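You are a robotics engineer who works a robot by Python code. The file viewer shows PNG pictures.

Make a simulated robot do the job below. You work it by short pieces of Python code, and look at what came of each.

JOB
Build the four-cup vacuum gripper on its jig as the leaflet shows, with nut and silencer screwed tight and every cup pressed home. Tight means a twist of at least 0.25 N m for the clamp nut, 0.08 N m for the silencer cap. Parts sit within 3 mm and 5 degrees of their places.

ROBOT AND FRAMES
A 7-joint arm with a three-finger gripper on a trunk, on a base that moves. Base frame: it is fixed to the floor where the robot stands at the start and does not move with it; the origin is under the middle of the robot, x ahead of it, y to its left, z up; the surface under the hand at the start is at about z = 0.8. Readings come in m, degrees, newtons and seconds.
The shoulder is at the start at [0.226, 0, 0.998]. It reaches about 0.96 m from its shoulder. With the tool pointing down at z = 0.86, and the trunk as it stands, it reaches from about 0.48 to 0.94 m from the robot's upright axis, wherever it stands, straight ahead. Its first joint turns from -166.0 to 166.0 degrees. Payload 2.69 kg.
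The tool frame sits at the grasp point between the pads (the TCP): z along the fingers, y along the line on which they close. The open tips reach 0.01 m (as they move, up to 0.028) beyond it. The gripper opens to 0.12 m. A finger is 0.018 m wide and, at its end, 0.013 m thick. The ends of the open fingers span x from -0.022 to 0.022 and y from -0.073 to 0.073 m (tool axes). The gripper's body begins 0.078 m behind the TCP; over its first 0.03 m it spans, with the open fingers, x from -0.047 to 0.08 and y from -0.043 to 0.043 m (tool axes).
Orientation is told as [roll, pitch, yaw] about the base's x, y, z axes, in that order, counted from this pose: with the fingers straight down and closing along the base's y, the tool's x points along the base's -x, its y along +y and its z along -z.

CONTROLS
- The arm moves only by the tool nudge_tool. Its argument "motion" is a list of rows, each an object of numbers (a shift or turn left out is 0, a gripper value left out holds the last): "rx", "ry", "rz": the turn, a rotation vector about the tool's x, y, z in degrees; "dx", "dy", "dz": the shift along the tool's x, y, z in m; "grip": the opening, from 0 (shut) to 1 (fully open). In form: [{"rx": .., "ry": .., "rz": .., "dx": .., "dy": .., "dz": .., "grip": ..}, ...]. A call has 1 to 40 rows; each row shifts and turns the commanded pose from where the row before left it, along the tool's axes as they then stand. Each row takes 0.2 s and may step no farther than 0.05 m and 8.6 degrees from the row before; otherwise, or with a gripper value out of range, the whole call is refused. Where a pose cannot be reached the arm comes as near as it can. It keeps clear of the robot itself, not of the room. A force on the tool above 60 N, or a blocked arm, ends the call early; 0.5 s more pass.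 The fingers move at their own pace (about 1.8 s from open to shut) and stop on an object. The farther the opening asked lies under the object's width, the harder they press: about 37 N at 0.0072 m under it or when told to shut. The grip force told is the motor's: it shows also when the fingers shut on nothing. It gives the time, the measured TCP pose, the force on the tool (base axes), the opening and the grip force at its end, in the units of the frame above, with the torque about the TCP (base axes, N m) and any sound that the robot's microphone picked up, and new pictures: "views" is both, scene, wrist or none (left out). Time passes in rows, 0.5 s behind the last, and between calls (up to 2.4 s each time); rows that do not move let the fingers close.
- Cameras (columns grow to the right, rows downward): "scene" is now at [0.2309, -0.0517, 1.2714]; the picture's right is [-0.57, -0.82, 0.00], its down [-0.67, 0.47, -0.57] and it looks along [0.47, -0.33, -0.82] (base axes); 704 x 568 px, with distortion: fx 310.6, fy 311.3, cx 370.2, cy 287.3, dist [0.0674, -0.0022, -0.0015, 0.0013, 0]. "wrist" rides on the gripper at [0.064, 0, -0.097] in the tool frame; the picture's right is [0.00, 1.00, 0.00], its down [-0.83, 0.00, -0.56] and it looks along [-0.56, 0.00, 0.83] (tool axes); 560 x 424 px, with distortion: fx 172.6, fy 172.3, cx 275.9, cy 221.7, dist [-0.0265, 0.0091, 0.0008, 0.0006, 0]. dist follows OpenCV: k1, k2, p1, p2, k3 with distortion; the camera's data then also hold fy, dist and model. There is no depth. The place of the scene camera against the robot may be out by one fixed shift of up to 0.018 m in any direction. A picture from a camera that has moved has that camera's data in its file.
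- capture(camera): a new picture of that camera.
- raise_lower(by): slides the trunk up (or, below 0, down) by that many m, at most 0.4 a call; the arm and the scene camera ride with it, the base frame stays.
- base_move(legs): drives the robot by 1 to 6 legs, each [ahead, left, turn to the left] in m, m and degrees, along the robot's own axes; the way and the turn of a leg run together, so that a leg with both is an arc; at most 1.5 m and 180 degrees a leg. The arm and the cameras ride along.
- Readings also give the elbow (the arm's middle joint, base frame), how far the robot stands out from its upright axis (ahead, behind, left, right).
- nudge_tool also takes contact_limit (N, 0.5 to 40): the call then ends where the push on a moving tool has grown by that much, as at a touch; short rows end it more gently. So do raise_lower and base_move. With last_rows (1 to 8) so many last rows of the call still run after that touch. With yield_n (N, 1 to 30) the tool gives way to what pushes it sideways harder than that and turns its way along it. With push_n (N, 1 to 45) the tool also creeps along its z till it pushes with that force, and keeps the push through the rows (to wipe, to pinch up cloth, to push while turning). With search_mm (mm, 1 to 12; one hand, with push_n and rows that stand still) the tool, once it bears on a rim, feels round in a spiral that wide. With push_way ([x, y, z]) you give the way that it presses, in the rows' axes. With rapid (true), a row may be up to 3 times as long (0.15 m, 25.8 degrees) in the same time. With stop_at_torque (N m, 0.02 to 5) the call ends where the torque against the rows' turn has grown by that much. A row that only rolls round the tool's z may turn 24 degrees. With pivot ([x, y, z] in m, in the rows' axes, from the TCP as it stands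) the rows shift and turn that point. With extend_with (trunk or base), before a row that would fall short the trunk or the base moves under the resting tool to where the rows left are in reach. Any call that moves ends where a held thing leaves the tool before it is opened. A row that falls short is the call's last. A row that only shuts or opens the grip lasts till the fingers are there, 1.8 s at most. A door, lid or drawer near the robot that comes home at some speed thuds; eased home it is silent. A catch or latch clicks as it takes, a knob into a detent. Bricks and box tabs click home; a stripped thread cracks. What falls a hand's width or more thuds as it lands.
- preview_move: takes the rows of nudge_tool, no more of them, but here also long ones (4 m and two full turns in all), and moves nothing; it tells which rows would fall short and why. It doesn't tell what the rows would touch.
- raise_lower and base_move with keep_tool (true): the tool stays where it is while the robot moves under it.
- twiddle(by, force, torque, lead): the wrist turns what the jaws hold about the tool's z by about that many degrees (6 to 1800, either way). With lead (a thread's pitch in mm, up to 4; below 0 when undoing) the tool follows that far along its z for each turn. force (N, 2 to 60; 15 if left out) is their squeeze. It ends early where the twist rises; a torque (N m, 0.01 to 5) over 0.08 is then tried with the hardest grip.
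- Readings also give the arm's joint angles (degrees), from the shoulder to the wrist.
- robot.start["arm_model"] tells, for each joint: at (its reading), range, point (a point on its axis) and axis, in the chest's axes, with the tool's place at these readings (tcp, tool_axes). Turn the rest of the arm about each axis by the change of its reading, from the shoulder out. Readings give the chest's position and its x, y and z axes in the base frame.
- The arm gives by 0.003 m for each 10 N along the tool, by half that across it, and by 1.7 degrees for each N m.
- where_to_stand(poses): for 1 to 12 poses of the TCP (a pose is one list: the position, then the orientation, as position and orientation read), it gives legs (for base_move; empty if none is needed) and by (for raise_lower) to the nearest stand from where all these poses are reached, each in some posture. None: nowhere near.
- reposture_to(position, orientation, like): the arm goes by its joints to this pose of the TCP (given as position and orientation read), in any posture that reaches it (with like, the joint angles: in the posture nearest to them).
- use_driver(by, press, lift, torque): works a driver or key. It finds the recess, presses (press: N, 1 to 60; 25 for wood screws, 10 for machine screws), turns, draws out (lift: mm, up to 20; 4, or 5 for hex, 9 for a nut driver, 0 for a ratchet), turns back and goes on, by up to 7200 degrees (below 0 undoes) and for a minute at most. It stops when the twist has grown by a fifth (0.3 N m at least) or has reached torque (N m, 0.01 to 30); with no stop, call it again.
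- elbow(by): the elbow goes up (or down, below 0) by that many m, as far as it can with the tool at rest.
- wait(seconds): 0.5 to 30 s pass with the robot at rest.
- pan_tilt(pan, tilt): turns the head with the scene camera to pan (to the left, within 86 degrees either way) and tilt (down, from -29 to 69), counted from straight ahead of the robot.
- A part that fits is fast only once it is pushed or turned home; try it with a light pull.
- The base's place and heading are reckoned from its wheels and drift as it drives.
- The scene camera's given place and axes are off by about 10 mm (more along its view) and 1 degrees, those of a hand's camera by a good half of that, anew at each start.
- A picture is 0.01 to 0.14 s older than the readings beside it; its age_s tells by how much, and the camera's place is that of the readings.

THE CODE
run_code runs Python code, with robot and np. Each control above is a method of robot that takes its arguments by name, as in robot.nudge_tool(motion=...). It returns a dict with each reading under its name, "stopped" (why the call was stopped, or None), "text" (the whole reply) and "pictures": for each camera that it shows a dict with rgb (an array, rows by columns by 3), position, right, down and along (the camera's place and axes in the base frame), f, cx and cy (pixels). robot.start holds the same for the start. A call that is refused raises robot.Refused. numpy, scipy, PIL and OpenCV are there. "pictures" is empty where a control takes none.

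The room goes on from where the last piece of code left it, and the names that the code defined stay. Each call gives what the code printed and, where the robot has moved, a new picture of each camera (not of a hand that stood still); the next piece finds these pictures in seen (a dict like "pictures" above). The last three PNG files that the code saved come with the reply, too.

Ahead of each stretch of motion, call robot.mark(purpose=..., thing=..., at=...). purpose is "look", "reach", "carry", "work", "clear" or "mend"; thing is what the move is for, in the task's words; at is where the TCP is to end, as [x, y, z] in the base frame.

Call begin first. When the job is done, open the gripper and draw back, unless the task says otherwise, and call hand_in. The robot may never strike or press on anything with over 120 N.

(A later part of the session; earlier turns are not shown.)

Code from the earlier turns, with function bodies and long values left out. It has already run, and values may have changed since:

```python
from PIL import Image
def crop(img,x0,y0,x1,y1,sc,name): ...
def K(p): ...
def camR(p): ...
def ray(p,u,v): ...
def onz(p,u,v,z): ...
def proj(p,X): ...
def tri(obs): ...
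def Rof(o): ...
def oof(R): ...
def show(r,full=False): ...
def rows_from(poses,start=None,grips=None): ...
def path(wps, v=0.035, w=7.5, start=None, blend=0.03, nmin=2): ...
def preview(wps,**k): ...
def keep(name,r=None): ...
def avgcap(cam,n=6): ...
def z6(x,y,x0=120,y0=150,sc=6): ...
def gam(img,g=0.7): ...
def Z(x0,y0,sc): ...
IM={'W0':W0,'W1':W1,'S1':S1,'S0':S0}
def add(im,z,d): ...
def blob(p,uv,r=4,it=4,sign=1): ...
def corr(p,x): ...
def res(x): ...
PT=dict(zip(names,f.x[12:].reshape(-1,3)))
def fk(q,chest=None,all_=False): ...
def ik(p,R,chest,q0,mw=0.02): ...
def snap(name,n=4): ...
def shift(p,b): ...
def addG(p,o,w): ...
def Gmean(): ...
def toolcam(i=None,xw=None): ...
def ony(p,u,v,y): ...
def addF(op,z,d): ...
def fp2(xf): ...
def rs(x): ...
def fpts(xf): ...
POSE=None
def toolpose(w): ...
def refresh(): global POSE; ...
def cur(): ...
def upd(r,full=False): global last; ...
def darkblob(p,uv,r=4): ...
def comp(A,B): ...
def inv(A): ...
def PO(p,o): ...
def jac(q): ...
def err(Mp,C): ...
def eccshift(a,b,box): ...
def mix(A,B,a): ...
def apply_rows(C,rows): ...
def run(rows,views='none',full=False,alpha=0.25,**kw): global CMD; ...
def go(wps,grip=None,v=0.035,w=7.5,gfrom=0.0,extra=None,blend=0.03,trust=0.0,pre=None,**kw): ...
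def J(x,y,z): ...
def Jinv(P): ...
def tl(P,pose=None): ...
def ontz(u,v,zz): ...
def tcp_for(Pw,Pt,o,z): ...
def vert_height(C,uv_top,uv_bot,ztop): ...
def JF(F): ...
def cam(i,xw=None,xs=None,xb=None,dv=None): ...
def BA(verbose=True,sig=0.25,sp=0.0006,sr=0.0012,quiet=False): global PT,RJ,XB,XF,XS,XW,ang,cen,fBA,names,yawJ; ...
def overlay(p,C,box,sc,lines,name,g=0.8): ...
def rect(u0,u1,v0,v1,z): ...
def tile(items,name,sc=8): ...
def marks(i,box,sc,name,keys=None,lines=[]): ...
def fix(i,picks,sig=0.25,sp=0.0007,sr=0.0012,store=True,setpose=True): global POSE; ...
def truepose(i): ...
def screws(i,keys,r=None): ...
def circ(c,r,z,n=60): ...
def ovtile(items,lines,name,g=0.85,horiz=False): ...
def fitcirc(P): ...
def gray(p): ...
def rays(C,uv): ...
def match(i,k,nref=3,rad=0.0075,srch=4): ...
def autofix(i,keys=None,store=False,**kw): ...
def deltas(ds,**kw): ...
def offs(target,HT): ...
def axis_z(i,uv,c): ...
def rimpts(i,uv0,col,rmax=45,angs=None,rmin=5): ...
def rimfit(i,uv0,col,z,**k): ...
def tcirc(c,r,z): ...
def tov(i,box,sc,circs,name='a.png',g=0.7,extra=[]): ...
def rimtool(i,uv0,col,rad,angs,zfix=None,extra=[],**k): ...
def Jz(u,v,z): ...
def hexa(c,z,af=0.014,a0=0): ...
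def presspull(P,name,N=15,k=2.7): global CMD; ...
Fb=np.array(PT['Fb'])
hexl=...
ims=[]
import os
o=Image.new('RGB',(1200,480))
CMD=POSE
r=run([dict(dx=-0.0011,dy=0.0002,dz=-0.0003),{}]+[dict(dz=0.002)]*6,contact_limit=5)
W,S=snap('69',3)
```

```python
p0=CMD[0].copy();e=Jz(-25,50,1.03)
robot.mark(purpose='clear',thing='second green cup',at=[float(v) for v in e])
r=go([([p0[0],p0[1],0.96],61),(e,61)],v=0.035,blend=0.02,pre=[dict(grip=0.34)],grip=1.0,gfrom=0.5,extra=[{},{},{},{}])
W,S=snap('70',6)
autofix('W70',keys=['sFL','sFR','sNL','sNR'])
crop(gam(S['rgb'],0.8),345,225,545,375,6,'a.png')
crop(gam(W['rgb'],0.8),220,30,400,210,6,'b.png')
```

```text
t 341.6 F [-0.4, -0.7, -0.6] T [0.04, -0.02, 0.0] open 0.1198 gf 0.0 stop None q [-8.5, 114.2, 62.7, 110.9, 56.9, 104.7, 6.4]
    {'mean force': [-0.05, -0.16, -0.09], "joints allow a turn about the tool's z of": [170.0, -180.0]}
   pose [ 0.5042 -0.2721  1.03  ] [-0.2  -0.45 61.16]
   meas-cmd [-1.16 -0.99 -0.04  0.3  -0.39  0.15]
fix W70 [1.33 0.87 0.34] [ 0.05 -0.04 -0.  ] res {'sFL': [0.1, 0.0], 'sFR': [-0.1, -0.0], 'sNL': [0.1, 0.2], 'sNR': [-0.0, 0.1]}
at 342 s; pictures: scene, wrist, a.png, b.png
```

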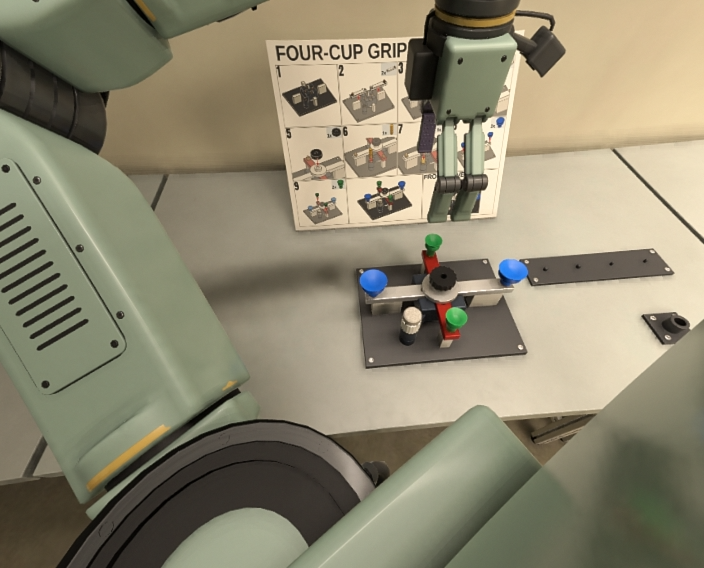

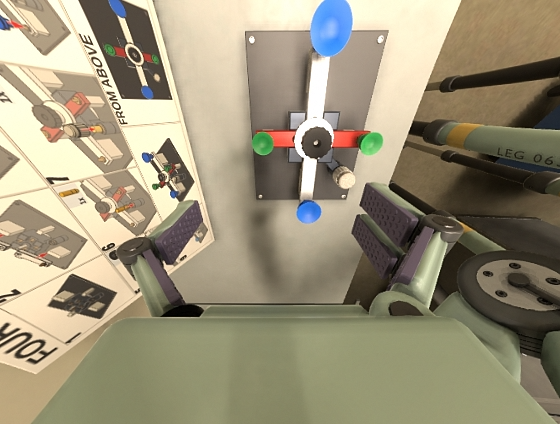

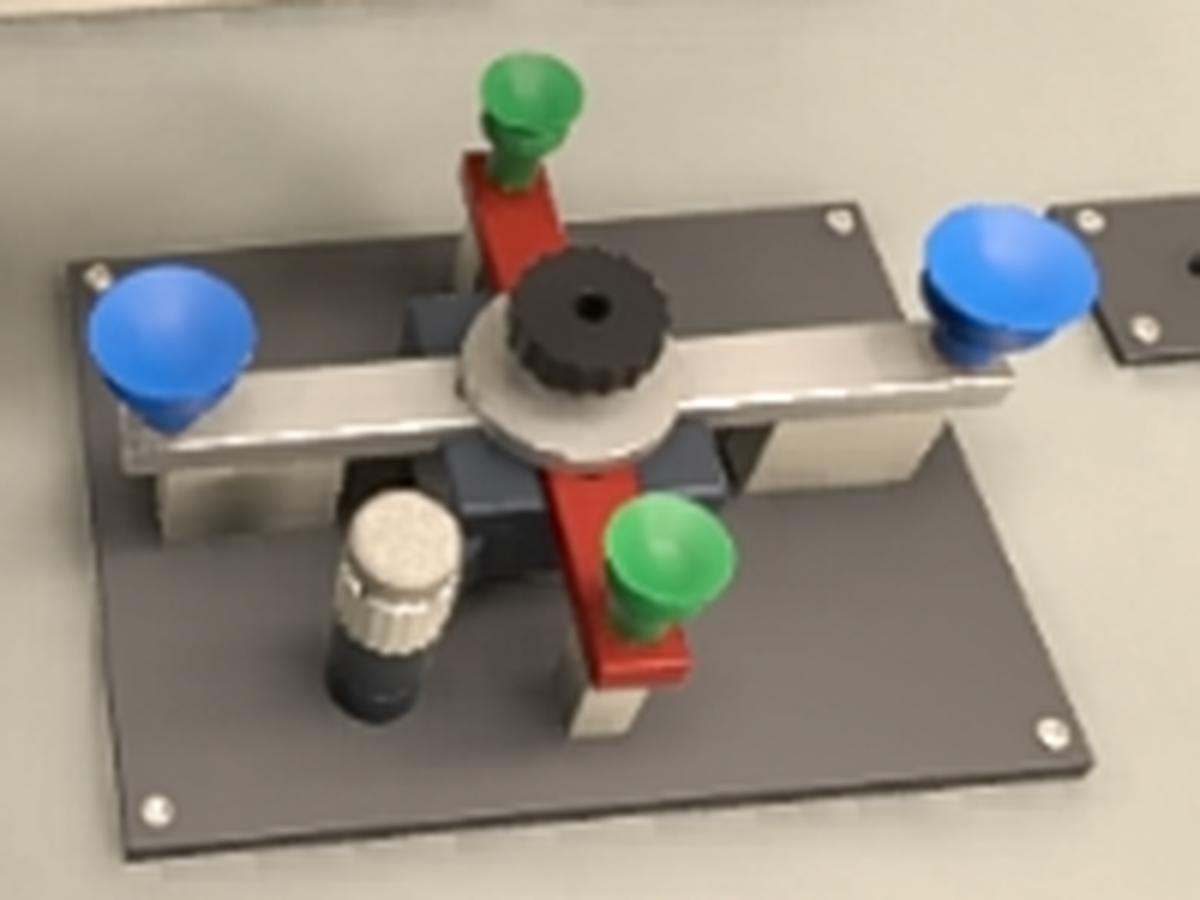

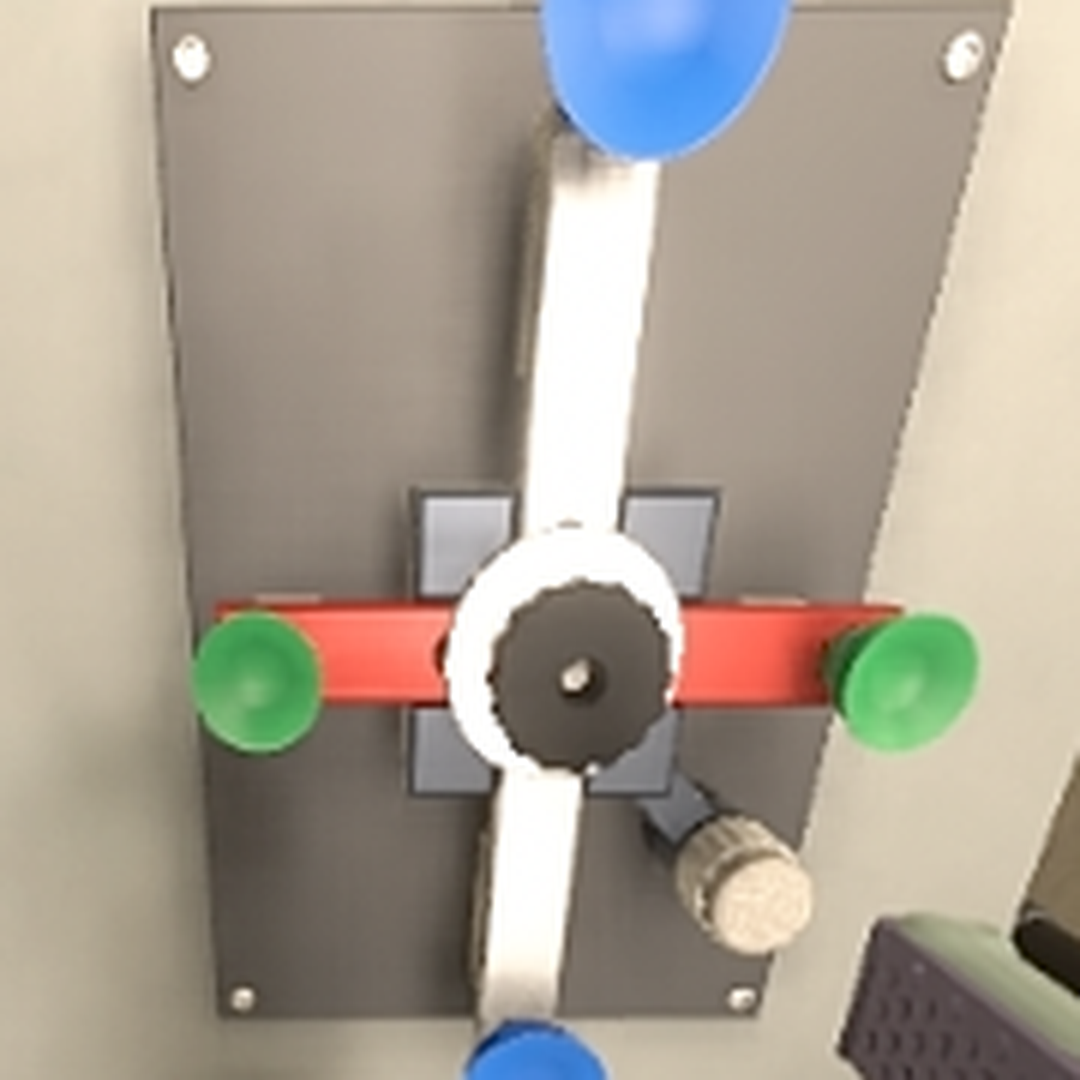

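```python
L=[]
for k,col,rad in (('Lb','b',.0201),('Rb','b',.0201),('Fb','g',.0139),('Nb','g',.0139)):
    c=np.array(PT[k]).copy();c[2]=0.894
    uv=proj(cam('W70'),c[None])[0]
    print(k,'barb',Jinv(PT[k]),end=' | ')
    try: rimfit('W70',uv,col,0.894,rmax=36,rmin=3)
    except Exception as ex: print(ex)
    L.append((circ(c,rad,0.894),'red'))
ovtile([('W70',(235,0,400,230),5)],L,'a.png',0.8)
crop(gam(IM['S63']['rgb'],0.9),270,55,520,232,5,'b.png')
crop(gam(IM['W68']['rgb'],0.9),0,0,200,280,4,'c.png')
```

```text
Lb barb [-104.     0.8  871.8] | centre [ 0.5004 -0.178 ] [-104.1    0.5  894. ] r 20.15 rms 0.32 30 36
Rb barb [103.8   0.2 871.3] | centre [ 0.3994 -0.3595] [103.6   0.1 894. ] r 19.8 rms 0.1 32 36
Fb barb [  0.4  70.6 871.5] | centre [ 0.5113 -0.3029] [ -0.1  70.5 894. ] r 13.67 rms 0.11 36 36
Nb barb [  0.1 -70.6 869.7] | centre [ 0.3883 -0.2352] [  0.3 -69.8 894. ] r 14.23 rms 0.4 31 36
at 342 s; pictures: a.png, b.png, c.png
```

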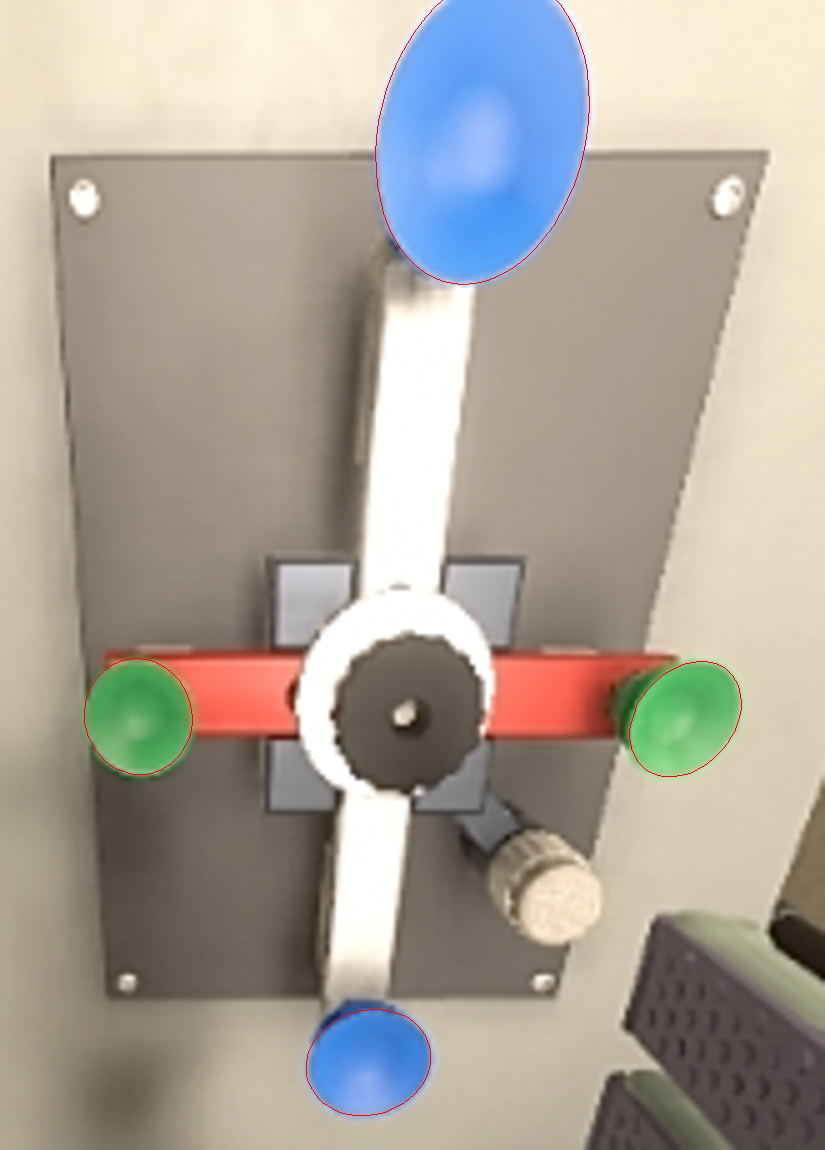

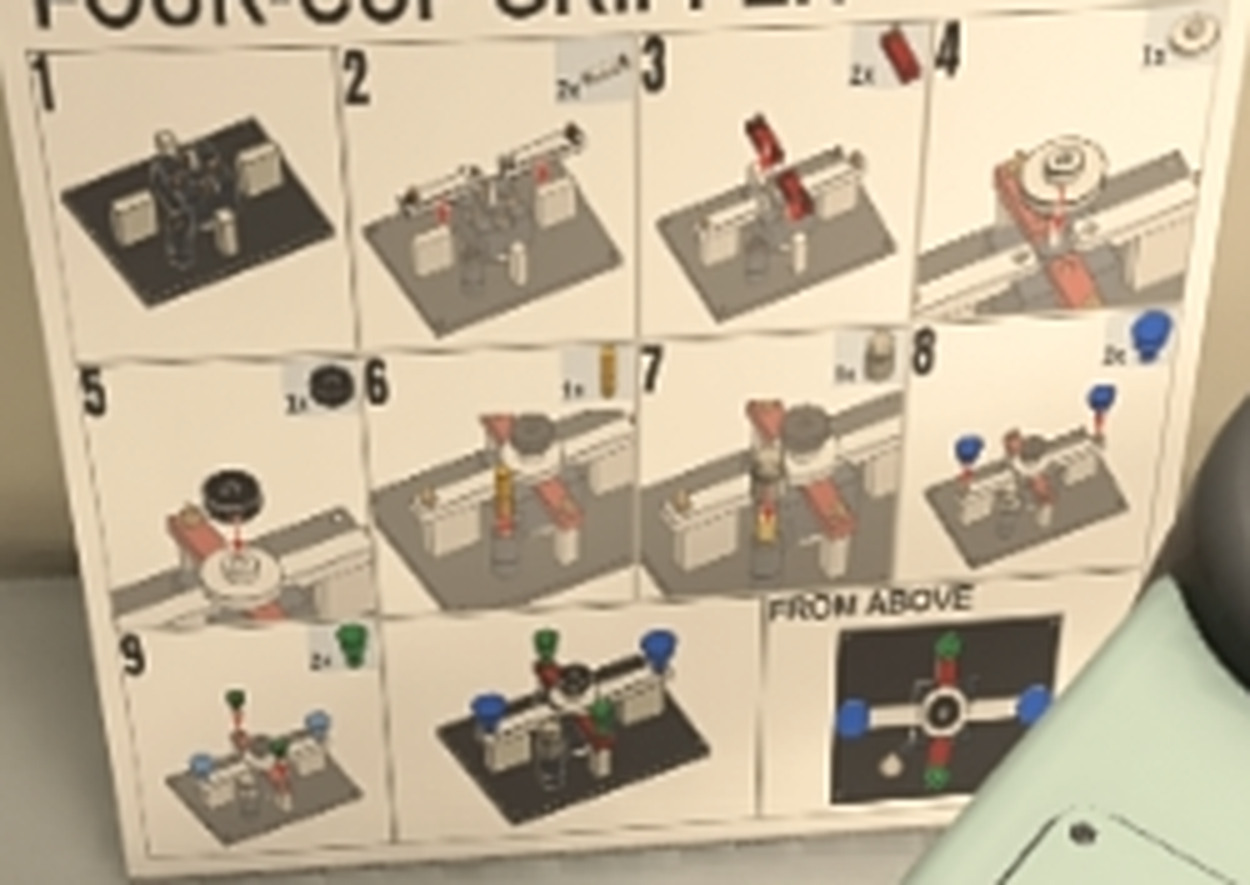

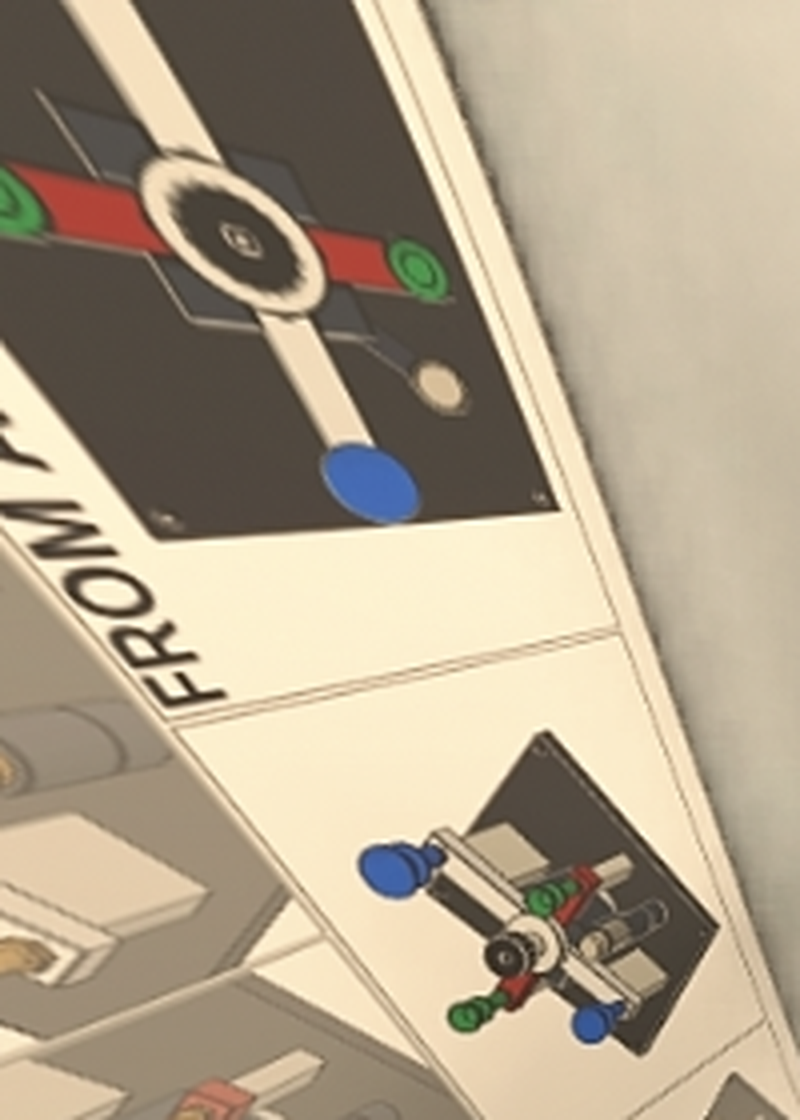

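Request:
hand_in()

```text
Handed in.
```

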